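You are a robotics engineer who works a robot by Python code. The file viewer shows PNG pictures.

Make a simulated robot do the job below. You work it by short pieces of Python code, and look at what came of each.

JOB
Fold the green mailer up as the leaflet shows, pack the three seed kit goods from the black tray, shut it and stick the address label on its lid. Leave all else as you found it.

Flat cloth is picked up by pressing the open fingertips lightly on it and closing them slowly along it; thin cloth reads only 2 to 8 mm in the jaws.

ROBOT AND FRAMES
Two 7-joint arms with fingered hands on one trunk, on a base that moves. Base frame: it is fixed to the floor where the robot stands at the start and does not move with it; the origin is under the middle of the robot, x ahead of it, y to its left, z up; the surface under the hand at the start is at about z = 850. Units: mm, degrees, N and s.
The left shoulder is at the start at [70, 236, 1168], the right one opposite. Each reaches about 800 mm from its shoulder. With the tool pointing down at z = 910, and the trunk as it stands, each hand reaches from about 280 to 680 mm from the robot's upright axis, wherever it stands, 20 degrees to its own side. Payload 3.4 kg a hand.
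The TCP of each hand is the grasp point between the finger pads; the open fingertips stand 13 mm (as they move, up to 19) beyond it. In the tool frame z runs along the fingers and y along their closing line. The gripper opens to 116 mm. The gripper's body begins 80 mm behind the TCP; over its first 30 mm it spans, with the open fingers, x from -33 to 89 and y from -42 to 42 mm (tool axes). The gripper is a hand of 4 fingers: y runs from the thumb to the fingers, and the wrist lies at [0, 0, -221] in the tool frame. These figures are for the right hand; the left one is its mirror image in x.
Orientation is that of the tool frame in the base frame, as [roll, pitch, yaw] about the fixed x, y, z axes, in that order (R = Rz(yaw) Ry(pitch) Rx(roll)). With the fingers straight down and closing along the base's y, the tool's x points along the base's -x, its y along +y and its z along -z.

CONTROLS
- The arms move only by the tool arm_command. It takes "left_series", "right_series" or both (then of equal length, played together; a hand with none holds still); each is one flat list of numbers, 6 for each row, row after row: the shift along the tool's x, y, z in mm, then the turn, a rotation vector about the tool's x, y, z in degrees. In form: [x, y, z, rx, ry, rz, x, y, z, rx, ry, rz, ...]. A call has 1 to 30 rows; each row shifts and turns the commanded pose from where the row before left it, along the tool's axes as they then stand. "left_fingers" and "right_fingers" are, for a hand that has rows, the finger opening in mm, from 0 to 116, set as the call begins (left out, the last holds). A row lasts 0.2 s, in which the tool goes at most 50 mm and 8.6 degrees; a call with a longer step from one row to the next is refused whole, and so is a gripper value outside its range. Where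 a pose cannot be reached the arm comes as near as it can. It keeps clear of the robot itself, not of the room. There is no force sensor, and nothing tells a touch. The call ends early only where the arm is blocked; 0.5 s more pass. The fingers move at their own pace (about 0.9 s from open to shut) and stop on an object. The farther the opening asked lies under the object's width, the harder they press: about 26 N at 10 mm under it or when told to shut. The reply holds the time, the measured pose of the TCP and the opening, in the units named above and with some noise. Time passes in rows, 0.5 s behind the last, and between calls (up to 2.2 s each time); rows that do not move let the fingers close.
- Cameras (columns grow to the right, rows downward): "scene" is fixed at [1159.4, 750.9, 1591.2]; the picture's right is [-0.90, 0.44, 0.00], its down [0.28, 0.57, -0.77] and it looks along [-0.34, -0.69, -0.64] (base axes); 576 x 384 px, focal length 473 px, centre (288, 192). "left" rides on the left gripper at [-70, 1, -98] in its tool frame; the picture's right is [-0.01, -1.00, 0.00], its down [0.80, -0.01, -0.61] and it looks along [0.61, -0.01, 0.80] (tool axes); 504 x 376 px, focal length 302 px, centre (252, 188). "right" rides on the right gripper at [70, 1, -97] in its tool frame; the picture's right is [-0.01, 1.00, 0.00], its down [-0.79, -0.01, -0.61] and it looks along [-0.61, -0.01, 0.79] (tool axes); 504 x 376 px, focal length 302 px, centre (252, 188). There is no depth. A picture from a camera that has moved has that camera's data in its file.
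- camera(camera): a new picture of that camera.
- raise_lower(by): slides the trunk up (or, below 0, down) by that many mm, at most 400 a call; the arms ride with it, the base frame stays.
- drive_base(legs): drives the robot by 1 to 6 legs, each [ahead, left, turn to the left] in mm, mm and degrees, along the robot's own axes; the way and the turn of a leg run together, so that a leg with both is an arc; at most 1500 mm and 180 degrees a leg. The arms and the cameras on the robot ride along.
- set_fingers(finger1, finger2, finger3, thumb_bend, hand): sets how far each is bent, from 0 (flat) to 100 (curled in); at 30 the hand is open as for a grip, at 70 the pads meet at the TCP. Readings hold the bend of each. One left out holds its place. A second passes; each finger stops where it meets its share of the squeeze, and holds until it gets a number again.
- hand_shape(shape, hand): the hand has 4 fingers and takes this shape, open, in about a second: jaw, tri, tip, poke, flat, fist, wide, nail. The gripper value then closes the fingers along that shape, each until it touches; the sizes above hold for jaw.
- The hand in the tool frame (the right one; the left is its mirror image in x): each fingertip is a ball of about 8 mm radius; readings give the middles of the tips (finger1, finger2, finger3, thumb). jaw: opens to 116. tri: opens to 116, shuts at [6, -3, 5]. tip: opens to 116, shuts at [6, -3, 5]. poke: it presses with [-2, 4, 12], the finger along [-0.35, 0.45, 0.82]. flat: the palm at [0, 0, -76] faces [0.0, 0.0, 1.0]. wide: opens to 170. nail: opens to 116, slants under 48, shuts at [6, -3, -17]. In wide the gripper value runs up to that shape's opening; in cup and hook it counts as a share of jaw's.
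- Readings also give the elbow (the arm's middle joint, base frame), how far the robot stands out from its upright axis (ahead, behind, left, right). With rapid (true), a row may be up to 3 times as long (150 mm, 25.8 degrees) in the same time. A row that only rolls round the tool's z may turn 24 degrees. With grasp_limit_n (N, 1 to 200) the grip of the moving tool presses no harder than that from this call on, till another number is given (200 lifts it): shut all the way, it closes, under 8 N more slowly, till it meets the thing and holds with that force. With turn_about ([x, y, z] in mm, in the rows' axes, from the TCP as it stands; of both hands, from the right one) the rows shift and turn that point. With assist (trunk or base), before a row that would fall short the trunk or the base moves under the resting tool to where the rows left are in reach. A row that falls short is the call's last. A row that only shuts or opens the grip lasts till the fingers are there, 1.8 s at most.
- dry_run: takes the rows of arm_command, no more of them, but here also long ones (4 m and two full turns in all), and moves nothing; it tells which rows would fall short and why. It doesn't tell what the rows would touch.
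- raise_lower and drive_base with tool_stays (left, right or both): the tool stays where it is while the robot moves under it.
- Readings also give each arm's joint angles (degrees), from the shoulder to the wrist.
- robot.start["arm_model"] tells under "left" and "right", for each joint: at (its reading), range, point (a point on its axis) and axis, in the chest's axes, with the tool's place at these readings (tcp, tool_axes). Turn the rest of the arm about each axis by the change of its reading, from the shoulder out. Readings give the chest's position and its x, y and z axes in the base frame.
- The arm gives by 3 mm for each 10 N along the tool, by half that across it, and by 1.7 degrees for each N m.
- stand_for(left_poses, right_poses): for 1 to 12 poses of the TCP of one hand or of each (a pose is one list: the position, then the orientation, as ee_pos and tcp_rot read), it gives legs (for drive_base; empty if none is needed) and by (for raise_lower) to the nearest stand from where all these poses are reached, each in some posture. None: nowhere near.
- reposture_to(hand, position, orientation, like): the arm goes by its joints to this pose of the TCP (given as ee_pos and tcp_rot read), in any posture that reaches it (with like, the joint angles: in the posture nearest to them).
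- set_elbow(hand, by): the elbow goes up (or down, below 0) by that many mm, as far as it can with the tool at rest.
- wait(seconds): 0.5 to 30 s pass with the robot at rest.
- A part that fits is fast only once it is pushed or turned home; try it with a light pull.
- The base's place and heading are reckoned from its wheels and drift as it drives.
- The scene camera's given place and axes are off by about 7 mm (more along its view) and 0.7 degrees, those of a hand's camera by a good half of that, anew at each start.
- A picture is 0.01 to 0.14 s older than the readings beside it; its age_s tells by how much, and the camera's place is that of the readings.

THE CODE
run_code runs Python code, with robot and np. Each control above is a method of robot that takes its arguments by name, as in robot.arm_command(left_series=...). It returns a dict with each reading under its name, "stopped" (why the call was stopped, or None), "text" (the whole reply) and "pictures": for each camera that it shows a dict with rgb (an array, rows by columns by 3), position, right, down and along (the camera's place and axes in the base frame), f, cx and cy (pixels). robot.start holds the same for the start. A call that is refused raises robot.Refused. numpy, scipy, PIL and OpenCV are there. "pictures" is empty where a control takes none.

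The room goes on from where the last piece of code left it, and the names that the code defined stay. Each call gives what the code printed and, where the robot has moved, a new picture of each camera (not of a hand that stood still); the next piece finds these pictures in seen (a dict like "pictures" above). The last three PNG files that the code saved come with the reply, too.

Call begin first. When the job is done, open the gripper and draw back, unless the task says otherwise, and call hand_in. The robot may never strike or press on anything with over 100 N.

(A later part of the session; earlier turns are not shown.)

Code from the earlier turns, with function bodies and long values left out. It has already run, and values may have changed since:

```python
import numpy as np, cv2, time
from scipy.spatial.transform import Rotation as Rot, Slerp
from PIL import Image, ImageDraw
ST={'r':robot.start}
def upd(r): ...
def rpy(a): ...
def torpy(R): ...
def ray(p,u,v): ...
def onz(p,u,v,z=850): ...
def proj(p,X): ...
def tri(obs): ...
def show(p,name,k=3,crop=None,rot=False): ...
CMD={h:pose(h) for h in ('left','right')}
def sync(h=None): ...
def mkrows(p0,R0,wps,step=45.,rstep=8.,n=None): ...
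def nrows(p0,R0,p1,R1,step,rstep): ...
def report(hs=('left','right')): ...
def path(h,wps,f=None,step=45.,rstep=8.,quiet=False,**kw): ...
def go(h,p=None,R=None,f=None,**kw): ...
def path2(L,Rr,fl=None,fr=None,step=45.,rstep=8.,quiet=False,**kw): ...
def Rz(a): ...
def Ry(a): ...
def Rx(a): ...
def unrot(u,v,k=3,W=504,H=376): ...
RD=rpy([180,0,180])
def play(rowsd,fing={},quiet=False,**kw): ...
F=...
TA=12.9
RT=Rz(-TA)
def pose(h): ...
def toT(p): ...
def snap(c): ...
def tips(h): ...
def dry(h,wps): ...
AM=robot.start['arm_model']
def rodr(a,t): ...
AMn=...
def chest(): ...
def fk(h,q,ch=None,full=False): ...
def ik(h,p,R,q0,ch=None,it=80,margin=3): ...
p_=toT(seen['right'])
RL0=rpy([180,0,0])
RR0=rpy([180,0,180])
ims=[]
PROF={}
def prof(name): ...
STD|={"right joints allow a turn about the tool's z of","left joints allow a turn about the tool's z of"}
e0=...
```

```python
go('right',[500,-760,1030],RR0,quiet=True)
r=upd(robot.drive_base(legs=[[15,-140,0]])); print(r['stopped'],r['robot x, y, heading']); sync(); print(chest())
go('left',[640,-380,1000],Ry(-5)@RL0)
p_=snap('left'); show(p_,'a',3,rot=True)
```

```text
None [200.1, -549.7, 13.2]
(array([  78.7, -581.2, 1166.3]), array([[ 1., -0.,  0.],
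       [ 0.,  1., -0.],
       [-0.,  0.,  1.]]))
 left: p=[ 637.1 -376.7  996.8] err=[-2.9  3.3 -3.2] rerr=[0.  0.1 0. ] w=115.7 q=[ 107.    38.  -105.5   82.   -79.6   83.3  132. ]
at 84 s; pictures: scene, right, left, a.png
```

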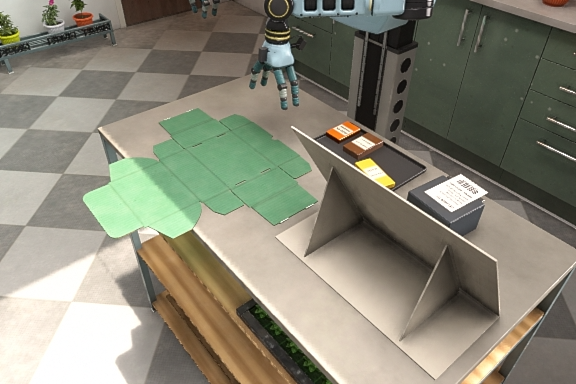

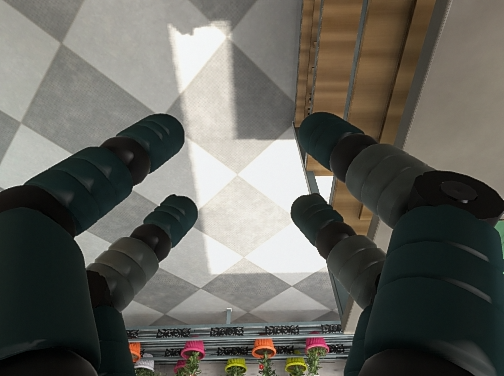

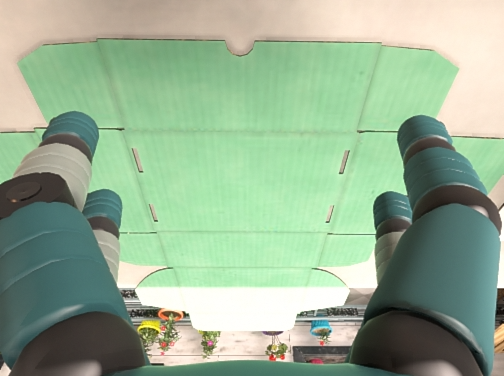

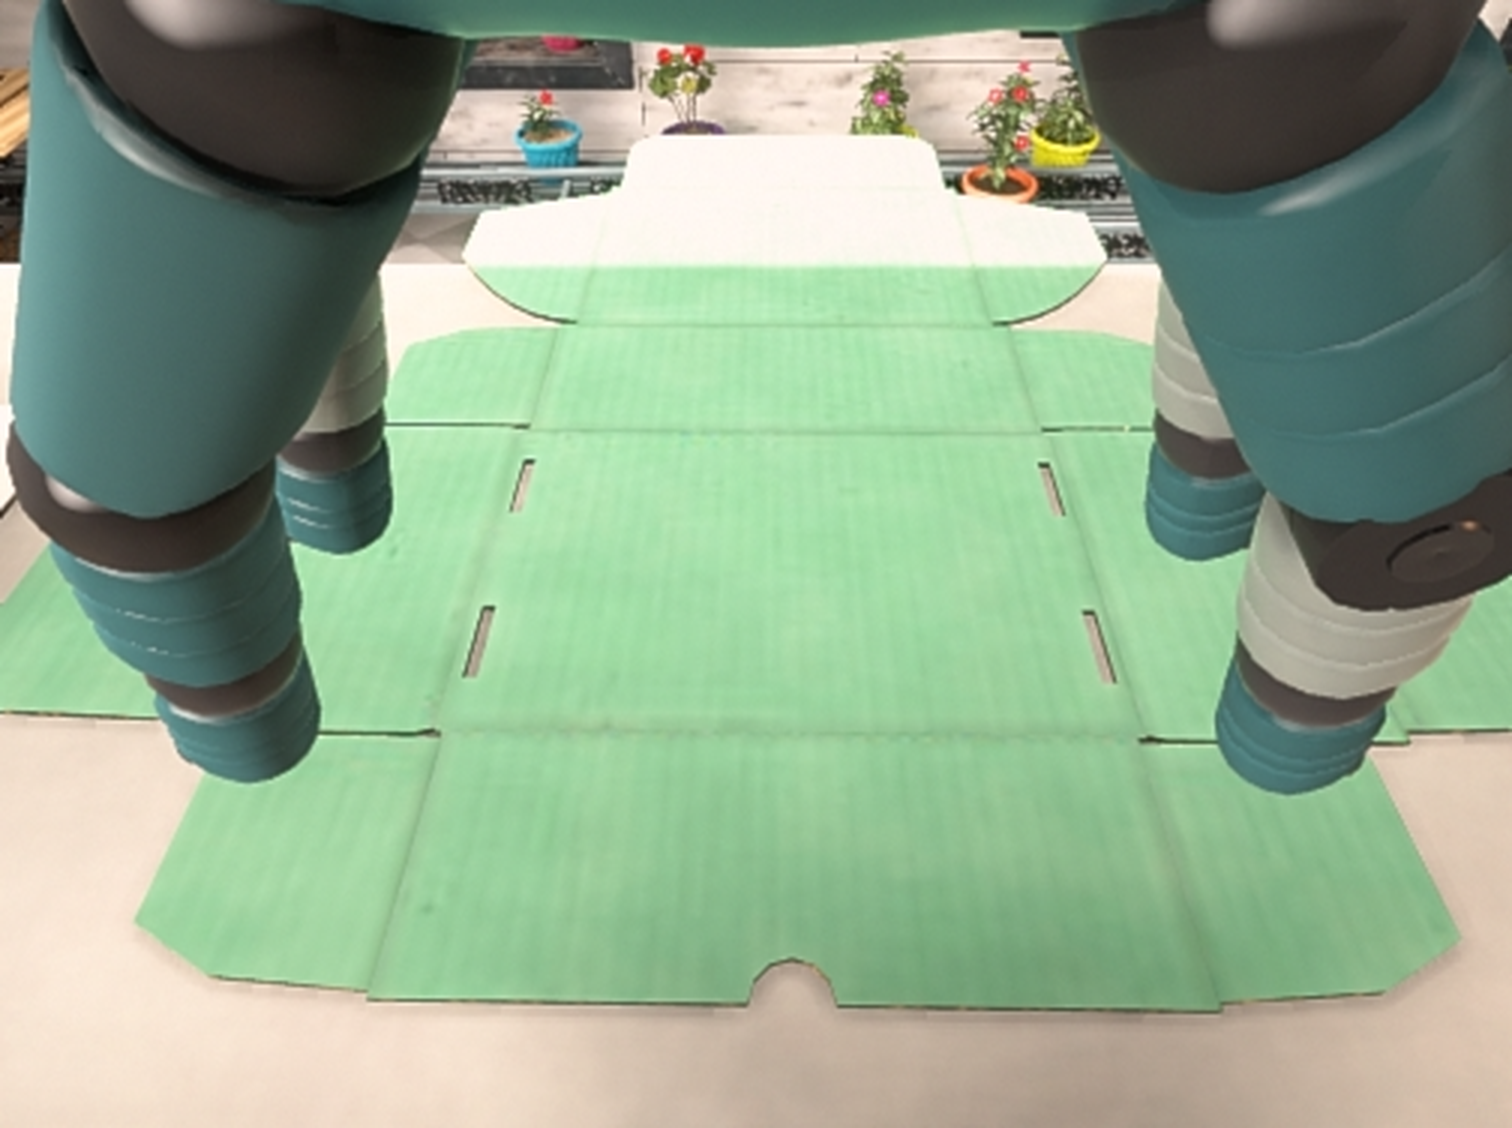

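```python
def ortho(p,name,u0,u1,v0,v1,z=852,s=2.,grid=50,save=True):
    us=np.arange(u1,u0,-1/s); vs=np.arange(v1,v0,-1/s); V,U=np.meshgrid(vs,us)
    X=np.stack([U,V,0*U+z],-1); uv=proj(p,X).astype(np.float32)-0.5
    im=cv2.remap(p['rgb'],uv[...,0],uv[...,1],cv2.INTER_CUBIC)
    im[((X-p['position'])@p['along'])<0]=0
    if grid:
        for u in np.arange(np.ceil(u0/grid)*grid,u1,grid):
            y=int(round((u1-u)*s)); 
            for x in range(0,im.shape[1],8): im[min(y,im.shape[0]-1),x:x+2]=(255,0,0)
            cv2.putText(im,str(int(u)),(2,y-2),0,0.45,(255,0,0),1)
        for v in np.arange(np.ceil(v0/grid)*grid,v1,grid):
            x=int(round((v1-v)*s)); 
            for y in range(0,im.shape[0],8): im[y:y+2,min(x,im.shape[1]-1)]=(255,0,0)
            cv2.putText(im,str(int(v)),(x+2,12),0,0.45,(255,0,0),1)
    if save: Image.fromarray(im).save(name+'.png')
    return im
ortho(p_,'a',600,1180,-700,-100)
PFLAT=p_
def lowpose(h,uv,R,zc):
    t=np.array(ST['r'][h+'_fingertips'])@R.T
    return np.array([uv[0],uv[1],zc-t[:,2].min()])
Rdr=Ry(-8)@RL0
go('left',lowpose('left',(690,-390),Rdr,875),Rdr); print(tips('left'))
```

```text
left: p=[ 691.  -388.4  883.3] err=[1.  1.6 1. ] rerr=[-0.2  0.1 -0. ] w=115.7 q=[  92.9   27.6 -107.7   64.5  -85.1   69.7  126.4]
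[[ 672.6 -454.2  876.2]
 [ 711.1 -453.3  881.6]
 [ 710.9 -323.1  880.8]
 [ 672.9 -322.6  876. ]]
at 85 s; pictures: scene, left, a.png
```

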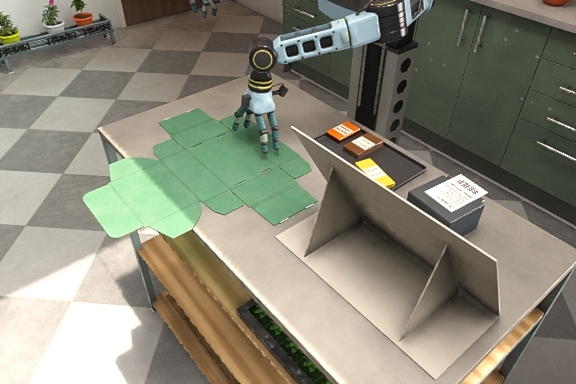

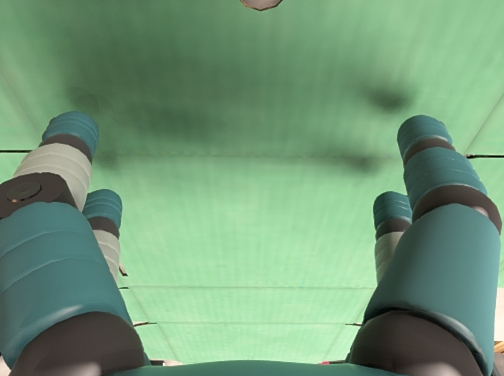

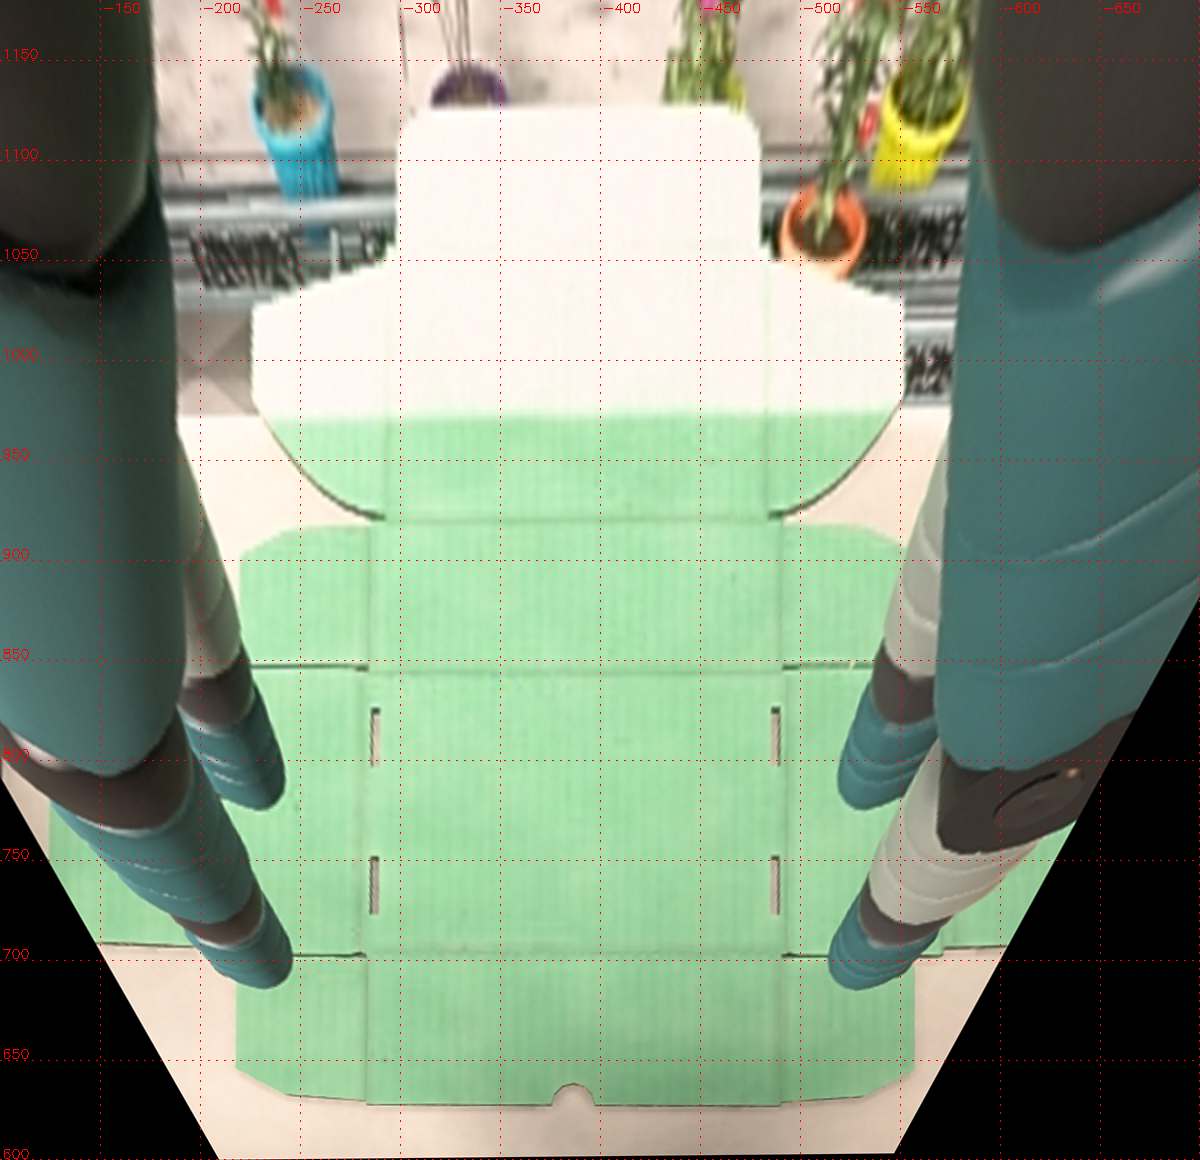

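```python
go('left',lowpose('left',(690,-390),Rdr,862),Rdr,step=6); print(tips('left')[:,2])
go('left',lowpose('left',(690,-390),Rdr,857),Rdr,step=3); print(tips('left')[:,2])
go('left',CMD['left'][0]+[0,-40,0],step=10); print(tips('left'))
show(snap('scene'),'a',4,crop=(60,60,400,260))
```

```text
left: p=[ 690.8 -389.7  869.1] err=[ 0.8  0.3 -0.2] rerr=[-0.2  0.  -0.1] w=115.7 q=[  91.5   27.2 -108.1   64.   -85.8   68.2  126.7]
[862.  867.4 866.6 861.8]
 left: p=[ 691.  -389.3  867.7] err=[1.  0.7 3.4] rerr=[-0.2  0.  -0.1] w=115.7 q=[  91.1   26.8 -108.1   63.3  -85.8   68.   126.4]
[860.6 866.  865.2 860.3]
 left: p=[ 692.  -428.1  865.6] err=[2.  1.9 1.3] rerr=[-0.1  0.1 -0.2] w=115.5 q=[  90.5   21.5 -107.6   61.   -86.    68.7  129.5]
[[ 673.4 -493.8  858.4]
 [ 711.8 -493.1  863.8]
 [ 712.  -362.9  863.2]
 [ 674.3 -361.   858.1]]
at 88 s; pictures: scene, left, a.png
```

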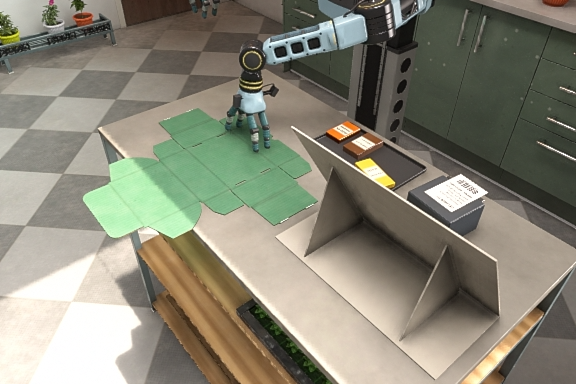

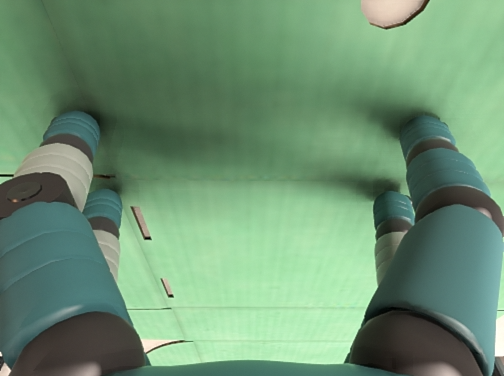

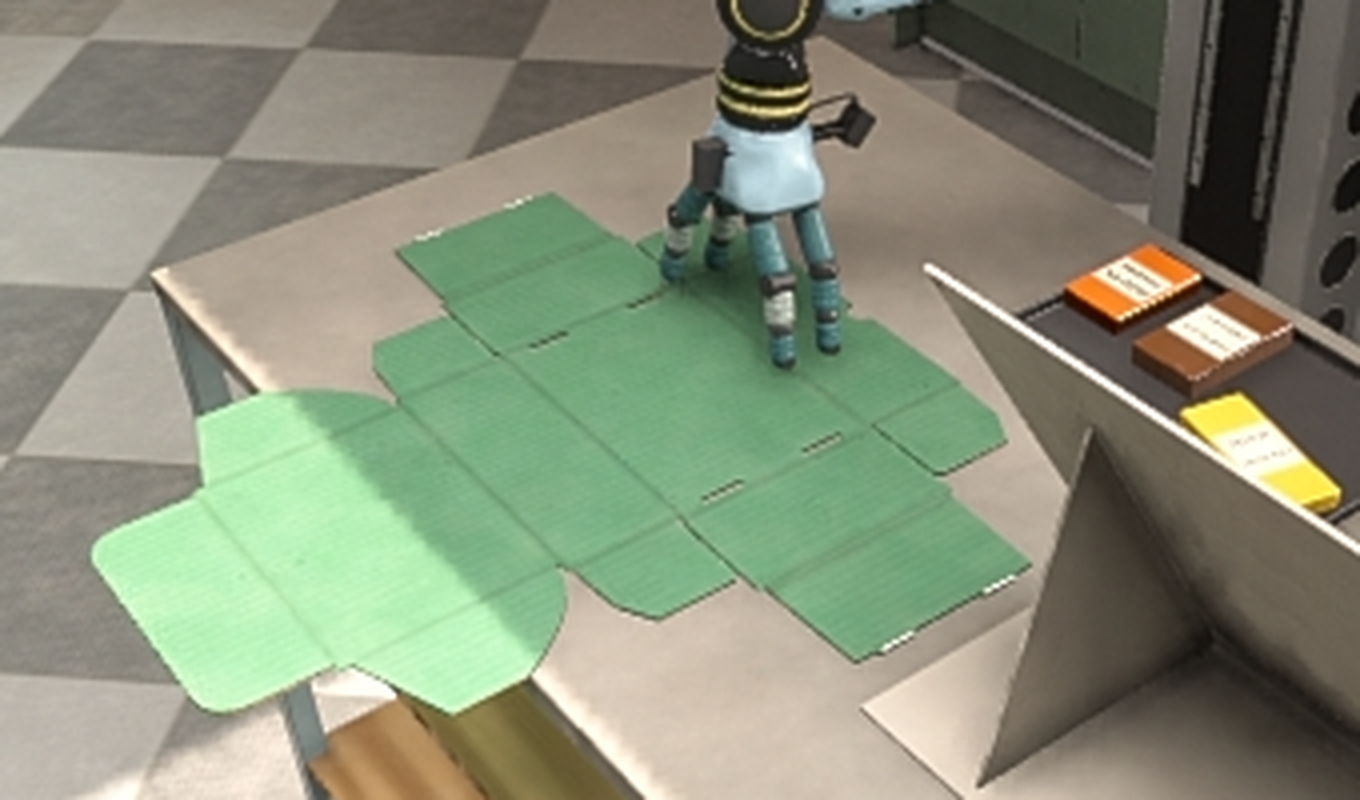

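```python
for i in range(4):
    go('left',CMD['left'][0]+[0,0,-1.5],quiet=True); p,R=pose('left')
    print(CMD['left'][0],p-CMD['left'][0],tips('left')[:,2],ST['r']['left_bend'],ST['r']['left_gripper_width'])
    if p[2]-CMD['left'][0][2]>4.5: break
```

```text
[ 690.  -430.   862.8] [1.8 2.4 2.6] [858.2 863.6 863.  859.1] [30.0, 30.0, 30.0, 31.0] 115.2
[ 690.  -430.   861.3] [2.  2.2 4.1] [858.3 863.5 863.  859.4] [30.0, 30.0, 30.0, 30.0] 115.9
[ 690.  -430.   859.8] [1.9 2.1 5.5] [858.2 863.4 862.9 858.7] [30.0, 30.0, 30.0, 30.0] 115.6
at 90 s; pictures: scene
```

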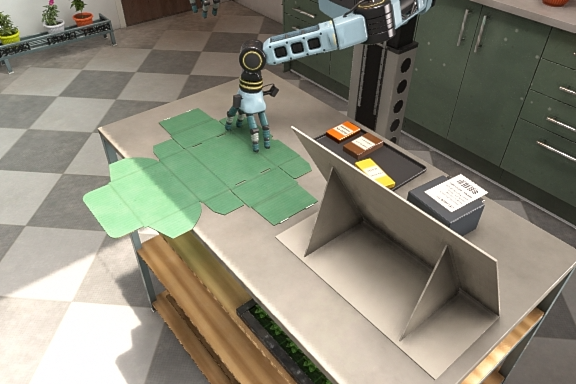

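```python
go('left',CMD['left'][0]+[0,-40,1],step=8); print(tips('left'))
```

```text
left: p=[ 689.7 -465.7  866.2] err=[-0.3  4.3  5.4] rerr=[ 0.   0.3 -0.1] w=115.7 q=[  90.5   14.8 -108.9   56.6  -84.3   68.7  131.6]
[[ 671.2 -531.5  859. ]
 [ 709.7 -530.7  864.2]
 [ 709.6 -400.5  863.8]
 [ 672.  -400.1  858.5]]
at 92 s; pictures: scene, left
```

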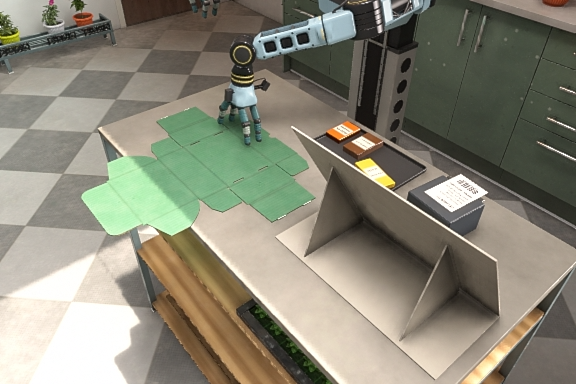

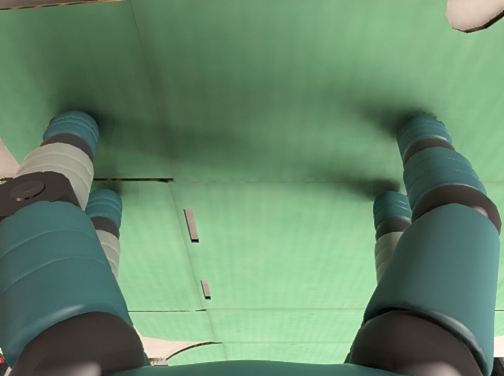

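```python
go('left',CMD['left'][0]+[0,0,25],quiet=True)
upd(robot.hand_shape(shape='wide',hand='left')); print(ST['r']['left_fingertips'])
Rdr=Ry(-6)@RL0
go('left',lowpose('left',(685,-402),Rdr,872),Rdr)
def touch(h,d=(0,0,-1),st=1.5,thr=3.0,nmax=12,verbose=False):
    d=np.array(d,float); e0=-(pose(h)[0]-CMD[h][0])@d
    for i in range(nmax):
        go(h,CMD[h][0]+d*st,quiet=True); e=-(pose(h)[0]-CMD[h][0])@d-e0
        if verbose: print(round(e,1),tips(h)[:,2])
        if e>thr: break
    print('touch',h,'e0',round(e0,1),'e',round(e,1),'tips z',tips(h)[:,2]); return e
go('left',CMD['left'][0]+[0,0,-9],step=5)
touch('left',verbose=True)
pa=snap('left')
go('left',CMD['left'][0]+[0,-40,0],step=8); print(tips('left'))
show(pa,'a',1)
```

```text
[[-18.8, 93.1, -12.7], [19.0, 92.8, -12.7], [18.9, -93.4, -12.8], [-19.4, -92.9, -11.7]]
 left: p=[ 685.8 -397.2  858.3] err=[ 0.8  4.8 -4.1] rerr=[-0.1 -0.2 -0.1] w=169.1 q=[  90.6   25.  -109.    62.   -84.2   68.5  126.5]
 left: p=[ 684.9 -396.8  851.2] err=[-0.1  5.2 -2.2] rerr=[-0.1  0.  -0.1] w=169.1 q=[  89.7   24.6 -109.2   61.3  -84.5   67.8  126.4]
0.5 [861.2 865.1 864.6 861.6]
-0.3 [860.7 862.7 862.5 859.4]
1.2 [860.7 862.7 862.5 859.4]
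3.4 [858.1 863.5 863.  857.5]
touch left e0 -2.2 e 3.4 tips z [858.1 863.5 863.  857.5]
 left: p=[ 688.3 -440.1  848.5] err=[3.3 1.9 1.1] rerr=[-0.1  0.  -0.1] w=169.6 q=[  88.5   17.9 -108.6   57.   -84.6   68.4  128.9]
[[ 668.3 -534.6  860.5]
 [ 705.5 -534.7  863.3]
 [ 706.3 -346.5  863.1]
 [ 667.9 -345.4  860.1]]
at 100 s; pictures: scene, left, a.png
```

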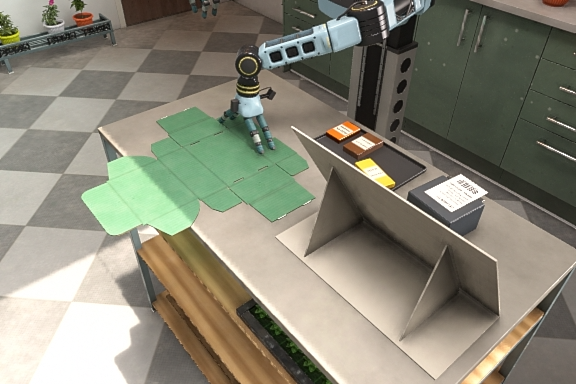

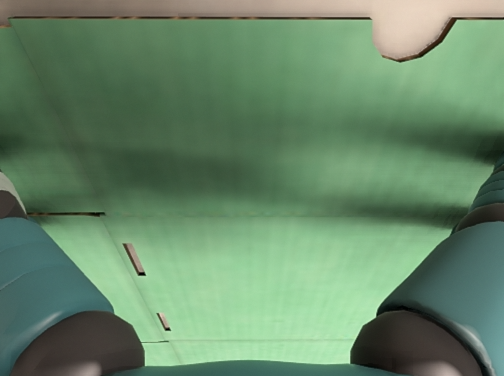

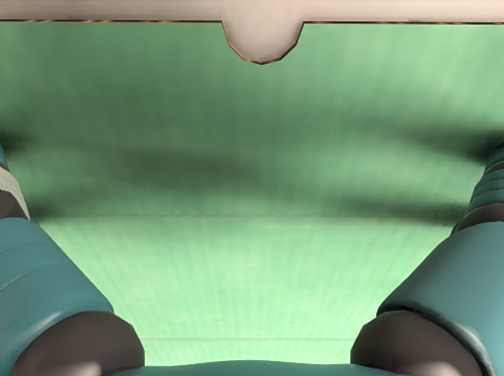

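```python
go('left',CMD['left'][0]+[0,40,8],quiet=True)
go('left',CMD['left'][0]+[0,0,-13],step=4); print(tips('left')[:,2],ST['r']['left_bend'])
pa=snap('left')
go('left',CMD['left'][0]+[0,-40,0],step=8); print(tips('left'),ST['r']['left_bend'])
show(pa,'a',1)
```

```text
left: p=[ 686.6 -401.6  845.6] err=[1.6 0.4 3.2] rerr=[ 0.  -0.  -0.1] w=169.9 q=[  88.6   23.5 -108.7   59.6  -84.8   67.7  125.9]
[858.5 860.2 860.3 859.1] [0.0, 0.0, 0.0, 0.0]
 left: p=[ 685.6 -440.7  846.8] err=[0.6 1.3 4.4] rerr=[-0.4  0.2  0.1] w=169.9 q=[  87.9   17.7 -107.9   56.2  -84.6   68.7  128.4]
[[ 665.6 -535.1  858.5]
 [ 703.1 -535.2  862. ]
 [ 702.5 -346.6  861.7]
 [ 665.7 -345.7  857.8]] [0.0, 0.0, 0.0, 0.0]
at 103 s; pictures: scene, a.png
```

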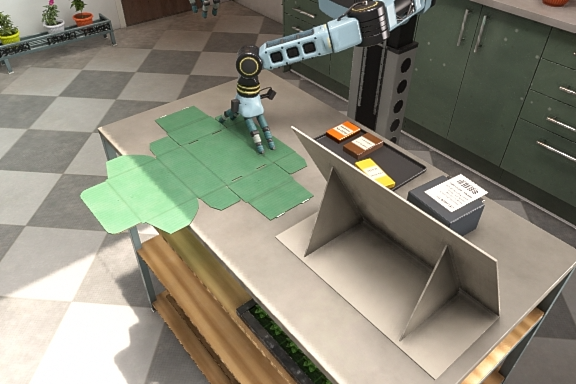

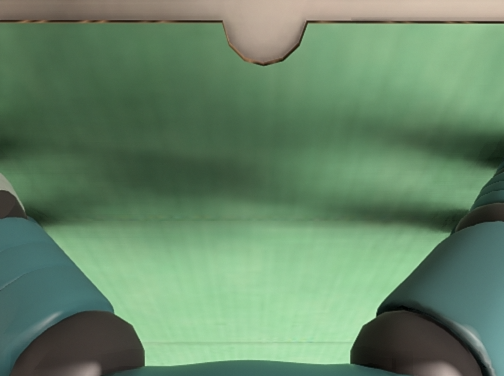

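```python
pb=snap('left'); show(pb,'a',1)
print(onz(pa,263,65,852))
```

```text
[ 639.4 -398.5  852. ]
at 103 s; pictures: a.png
```

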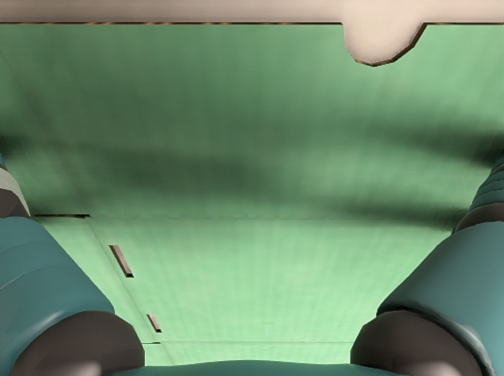

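```python
print(onz(pb,376,66,852))
go('left',CMD['left'][0]+[0,28,9],quiet=True)
go('left',CMD['left'][0]+[0,0,-13],step=4); print(tips('left')[:,2],ST['r']['left_bend'])
pa=snap('left')
go('left',CMD['left'][0]+[0,-30,0],step=3); print(tips('left'),ST['r']['left_bend'])
pb=snap('left')
Image.fromarray(np.hstack([pa['rgb'],pb['rgb']])).save('a.png')
```

```text
[ 639.2 -407.8  852. ]
 left: p=[ 686.2 -411.7  846.9] err=[1.2 2.3 8.5] rerr=[ 0.5 -0.  -0. ] w=169.3 q=[  88.2   21.5 -108.3   58.3  -85.3   68.4  126.9]
[858.7 861.6 863.4 858.1] [0.0, 0.0, 0.0, 2.0]
 left: p=[ 685.1 -437.9  848.4] err=[ 0.1  6.1 10. ] rerr=[-0.3  0.3  0.1] w=168.5 q=[  87.7   17.9 -107.5   56.   -84.8   69.   128.1]
[[ 664.7 -530.   858.5]
 [ 702.  -530.9  864.3]
 [ 702.1 -343.8  863.5]
 [ 665.9 -344.   858.4]] [0.0, 0.0, 0.0, 3.0]
at 108 s; pictures: scene, a.png
```

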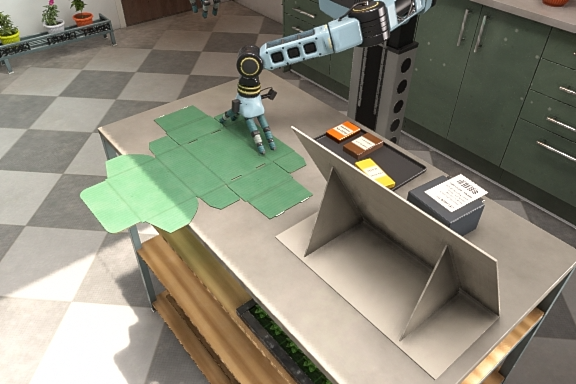

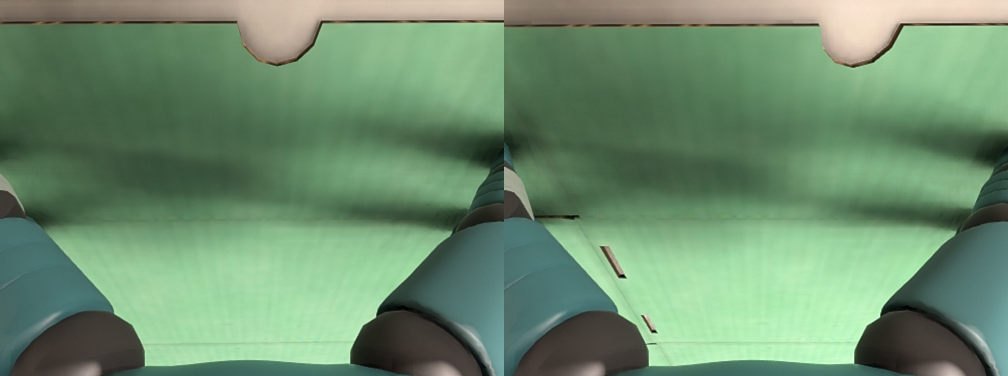

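```python
go('left',CMD['left'][0]+[0,0,120],quiet=True); sync('left')
go('left',[640,-420,1000],Ry(-5)@RL0,quiet=True)
r=upd(robot.drive_base(legs=[[5,150,0]])); print(r['stopped'],r['robot x, y, heading']); sync(); print(chest()[0])
upd(robot.hand_shape(shape='jaw',hand='left'))
go('left',[620,-400,1000],Ry(0)@RL0)
p_=snap('left'); ortho(p_,'a',560,960,-700,-120,s=2.5)
```

```text
None [172.2, -405.1, 13.1]
[  83.7 -431.2 1167.9]
 left: p=[ 624.9 -402.4 1001.5] err=[ 4.9 -2.4  1.5] rerr=[0.1 0.1 0.2] w=116.3 q=[ 104.1    9.5 -101.8   64.4  -73.5   87.9  143. ]
at 115 s; pictures: scene, right, left, a.png
```

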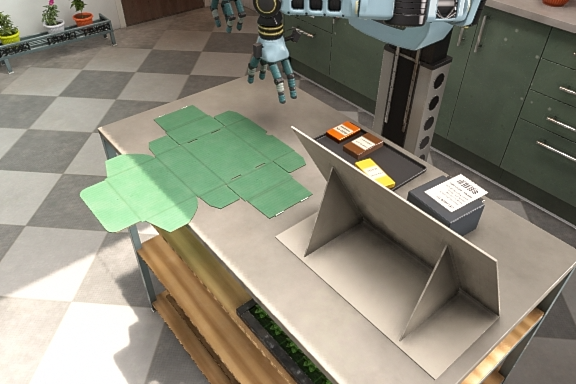

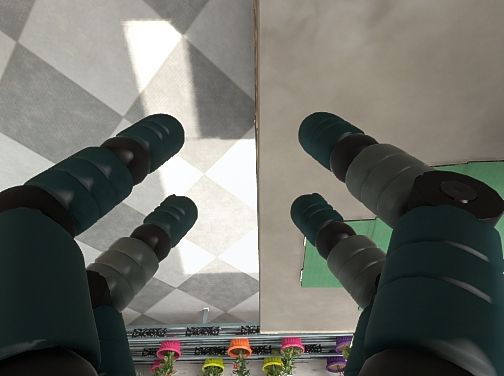

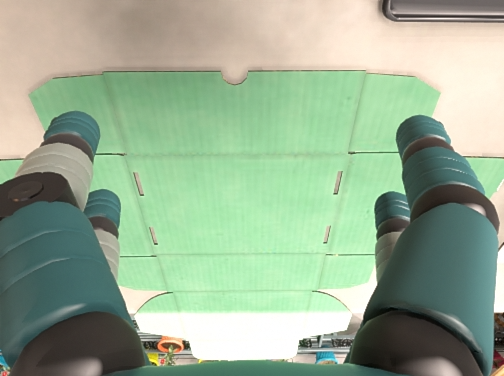

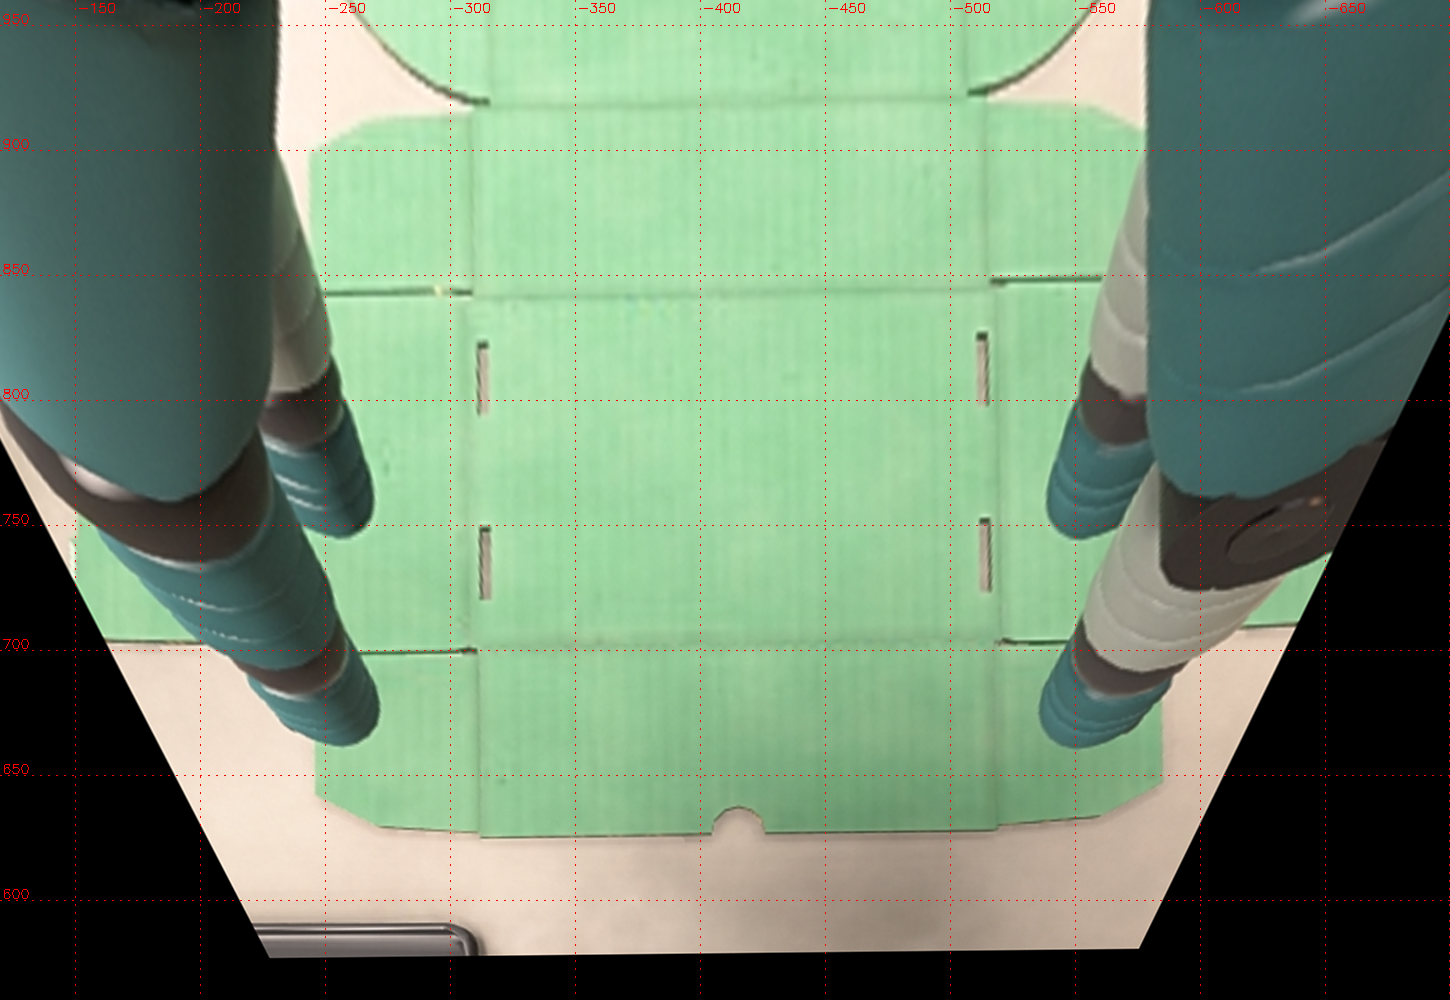

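```python
def Rh(h,d,cam):
    d=np.array(d,float);d/=np.linalg.norm(d);c=np.array(cam,float);c-=d*(c@d);c/=np.linalg.norm(c)
    x=c if h=='right' else -c
    return np.stack([x,np.cross(d,x),d],1)
def ft(h): return np.array(ST['r'][h+'_fingertips'])
def lowtip(h,X,R):
    t=ft(h)@R.T; i=t[:,2].argmin(); return np.array(X,float)-t[i]
def fix(h,p=None,tol=0.8,n=3):
    # correct the command so that the measured TCP is at p (free air only)
    p=CMD[h][0].copy() if p is None else np.array(p,float)
    for i in range(n):
        e=pose(h)[0]-p
        if np.linalg.norm(e)<tol: break
        go(h,CMD[h][0]-e,quiet=True)
    CMD[h]=(p,CMD[h][1]) if False else CMD[h]
    return pose(h)[0]-p
RLh=Rh('left',(0.35,-0.3,-0.89),(0.5,0.85,0))
dry('left',[([740,-345,960],RLh),([740,-345,870],RLh)])
RRn=Ry(-6)@Rz(90)@RR0
dry('right',[([630,-470,950],RRn),([630,-470,850],RRn)])
print(RRn)
go('left',[740,-345,930],RLh,f=0)
upd(robot.hand_shape(shape='nail',hand='right'))
go('right',[620,-470,900],RRn,f=44); upd(robot.wait(seconds=0.5))
print(tips('right'),tips('left'))
```

```text
every row is in reach
right hand would fall short: row 2 (row 2: the arm would meet the other arm; short by 98.0 mm and 0.0 degrees; the last pose is in reach with the trunk moved by 150.0 mm; with assist the robot looks for a place from which the rows are in reach)
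[[-0.  -1.   0.1]
 [-1.   0.   0. ]
 [-0.  -0.1 -1. ]]
 left: p=[ 742.  -345.8  930.5] err=[ 2.  -0.8  0.5] rerr=[0.1 0.1 0.1] w=16.8 q=[ 90.1  24.1 -97.7  64.4 -86.2  55.7   8.1]
 right: p=[ 619.3 -469.3  901.4] err=[-0.7  0.7  1.4] rerr=[-0.1 -0.1  0.3] w=44.1 q=[  84.3   17.6  -89.9   78.4 -100.6   84.3   61.2]
[[ 591.  -488.   911.7]
 [ 590.5 -450.1  912.2]
 [ 643.7 -449.9  918.4]
 [ 644.6 -488.   919.7]] [[ 747.1 -328.   922. ]
 [ 728.9 -361.3  924.6]
 [ 735.5 -365.3  929.3]
 [ 752.8 -332.5  926.9]]
at 123 s; pictures: scene, right, left
```

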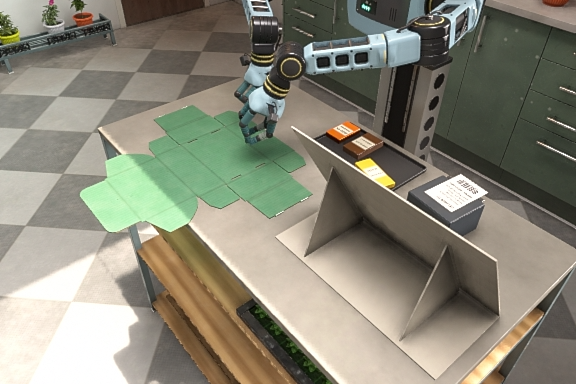

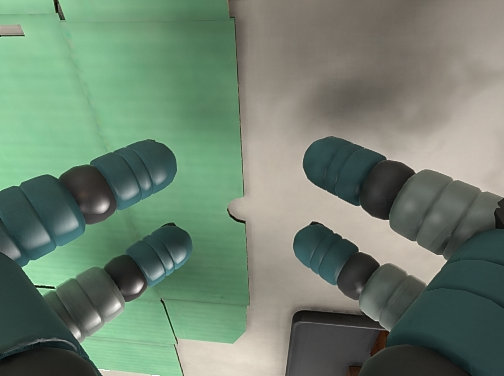

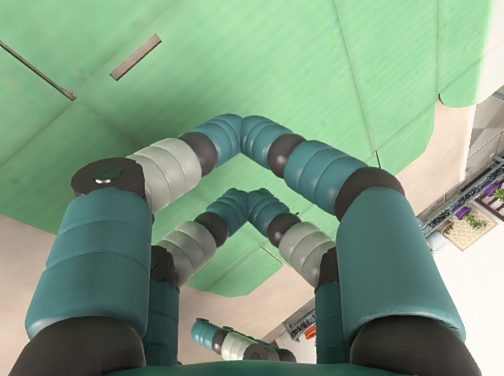

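```python
go('left',lowtip('left',[765,-335,866],RLh),step=20); touch('left',thr=2.5)
go('right',lowtip('right',[610,-488,868],RRn),step=15); print(tips('right'))
touch('right',thr=2.2,verbose=True)
print(tips('right'))
pa=snap('right'); show(pa,'a',4,crop=(120,80,400,300))
```

```text
left: p=[ 759.  -354.   873.8] err=[ 0.  -0.8 -0.3] rerr=[0.  0.2 0.1] w=0.1 q=[ 84.4  16.7 -99.3  51.6 -84.   50.8   1.7]
touch left e0 -0.3 e 3.6 tips z [861.9 864.5 869.2 866.8]
 right: p=[ 638.8 -470.5  857.4] err=[ 0.3 -1.1 -0.1] rerr=[-0.  -0.   0.2] w=44.1 q=[  80.3   14.1  -91.8   69.2 -102.6   79.4   56.6]
[[ 610.4 -489.2  867.9]
 [ 609.9 -451.3  868.4]
 [ 663.2 -451.   874.3]
 [ 664.1 -489.1  875.5]]
1.4 [867.7 868.2 874.2 875.5]
1.4 [866.3 866.9 872.7 873.9]
1.6 [864.9 865.4 871.4 872.7]
1.5 [863.3 863.8 869.8 871.1]
0.7 [861.  861.5 867.5 868.8]
0.4 [859.2 859.7 865.7 867. ]
0.8 [858.1 858.6 864.6 865.9]
1.5 [858.9 859.  863.8 865. ]
2.6 [860.3 860.4 863.4 864.6]
touch right e0 -0.1 e 2.6 tips z [860.3 860.4 863.4 864.6]
[[ 609.2 -488.6  860.3]
 [ 608.9 -450.9  860.4]
 [ 662.2 -450.1  863.4]
 [ 663.1 -488.2  864.6]]
at 133 s; pictures: scene, right, left, a.png
```

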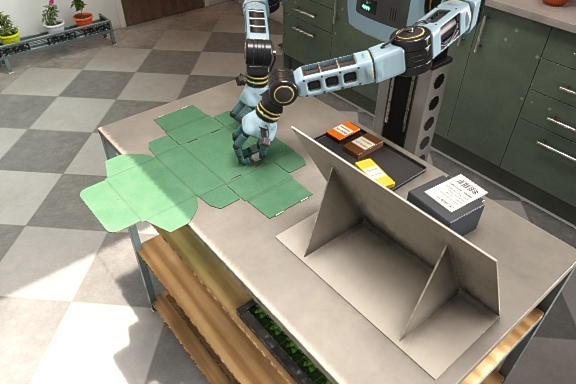

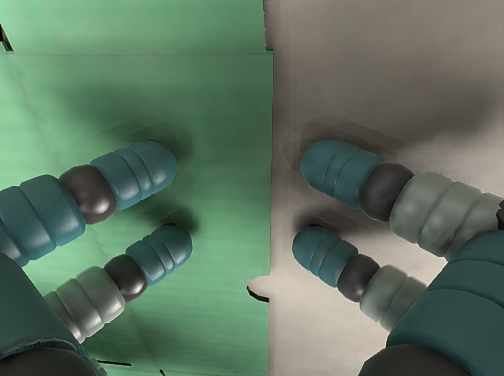

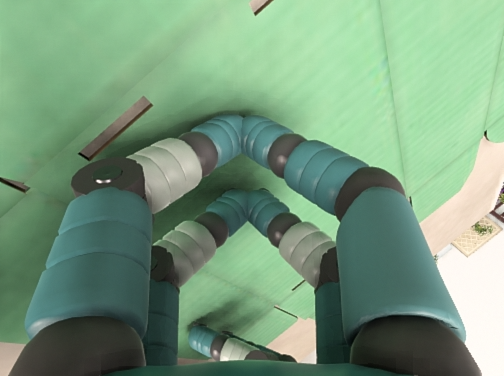

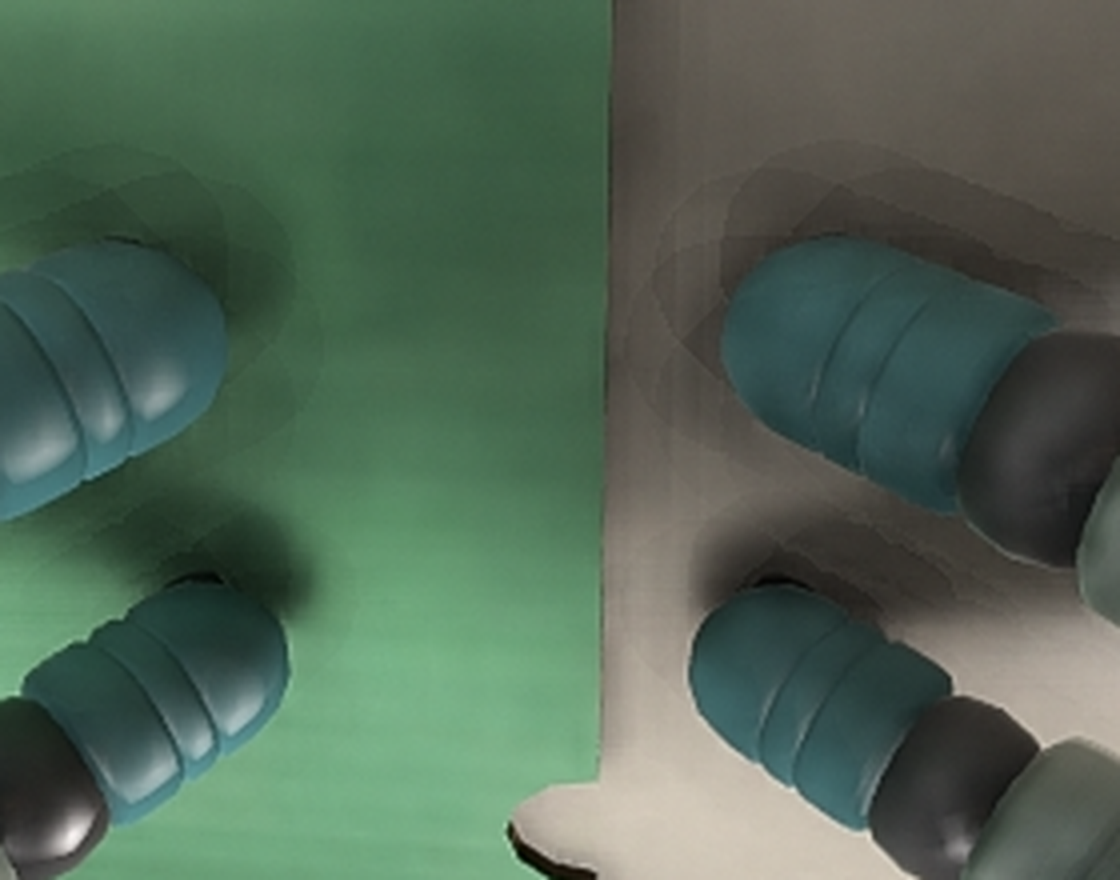

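```python
go('right',CMD['right'][0]+[0,0,30],quiet=True)
r=upd(robot.set_fingers(finger3=0,thumb_bend=0,hand='right')); print(ft('right'),r['right_bend'])
go('right',CMD['right'][0]+[0,0,-29.5],step=8); print(tips('right'))
ims=[]
for i in range(3):
    go('right',CMD['right'][0]+[7,0,0],step=3); print(tips('right')[:2])
    ims.append(cv2.resize(snap('right')['rgb'][100:320,200:400],None,fx=2.5,fy=2.5,interpolation=cv2.INTER_CUBIC))
Image.fromarray(np.hstack(ims)).save('a.png')
```

```text
[[ 18.5  27.5 -14.9]
 [-18.8  28.  -15.2]
 [-18.7 -39.2  -4.9]
 [ 18.7 -61.6   0.1]] [59.0, 59.0, 49.0, 44.0]
 right: p=[ 635.5 -469.3  851.5] err=[-3.   0.1  7. ] rerr=[ 0.4 -1.7  0.1] w=104.4 q=[  79.6   14.6  -92.2   70.4 -104.2   77.6   57.8]
[[ 606.2 -487.9  862.5]
 [ 605.6 -450.6  862.9]
 [ 689.8 -450.4  860.2]
 [ 725.  -488.   874.5]]
 right: p=[ 644.  -467.5  848.8] err=[-1.5  1.9  4.3] rerr=[ 0.7 -1.6  0.2] w=104.4 q=[  79.5   13.2  -92.    67.5 -103.8   77.3   56.2]
[[ 614.8 -486.2  859.7]
 [ 614.2 -448.9  860.4]]
 right: p=[ 651.4 -468.7  850.7] err=[-1.   0.7  6.2] rerr=[ 0.6 -1.5  0.2] w=104.4 q=[  79.5   12.1  -91.8   64.7 -103.4   77.1   54.3]
[[ 622.3 -487.4  861.7]
 [ 621.6 -450.1  862.3]]
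 right: p=[ 659.2 -468.2  849.6] err=[-0.2  1.2  5.1] rerr=[ 0.5 -1.6  0.1] w=104.4 q=[  79.6   10.7  -91.6   61.6 -103.2   77.    52.8]
[[ 630.  -486.8  860.6]
 [ 629.4 -449.5  861.1]]
at 140 s; pictures: scene, right, a.png
```

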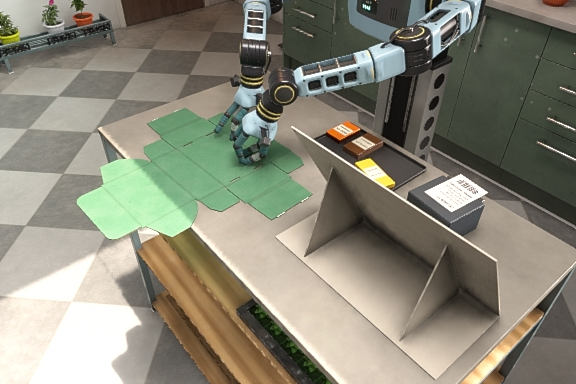

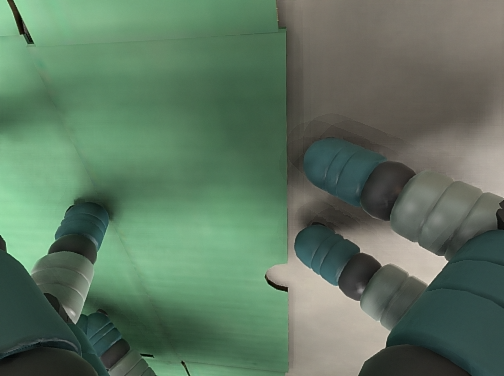

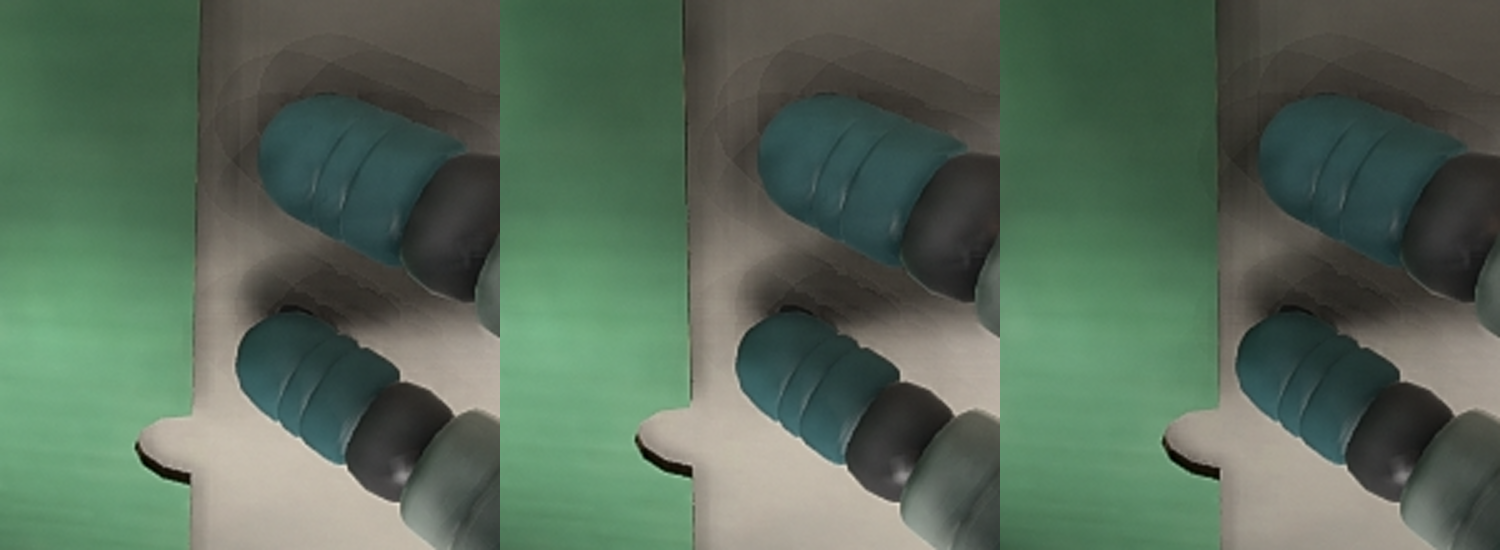

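```python
go('right',CMD['right'][0]+[-10,0,45],quiet=True); print(ft('right'),ST['r']['right_bend'])
r=upd(robot.set_fingers(finger3=0,thumb_bend=0,hand='right')); print(ft('right'),r['right_bend'])
r=upd(robot.wait(seconds=1)); print(ft('right'),r['right_bend'])
print(tips('left'),pose('left')[0]-CMD['left'][0])
```

```text
[[ 18.5  27.5 -14.9]
 [-18.8  28.  -15.2]
 [-18.8 -82.6  -6.4]
 [ 18.7 -91.8 -10.9]] [59.0, 59.0, 11.0, 5.0]
[[ 18.5  27.5 -14.9]
 [-18.8  28.  -15.2]
 [-18.7 -91.9 -11.8]
 [ 18.7 -91.8 -10.9]] [59.0, 59.0, 0.0, 5.0]
[[ 18.5  27.5 -14.9]
 [-18.8  28.  -15.2]
 [-19.7 -92.8 -12.3]
 [ 18.7 -91.8 -10.9]] [59.0, 59.0, 0.0, 5.0]
[[ 765.  -335.8  861.9]
 [ 746.8 -369.2  864.5]
 [ 753.4 -373.2  869.2]
 [ 770.7 -340.4  866.8]] [-0.  -0.9  3.3]
at 143 s; pictures: scene, right
```

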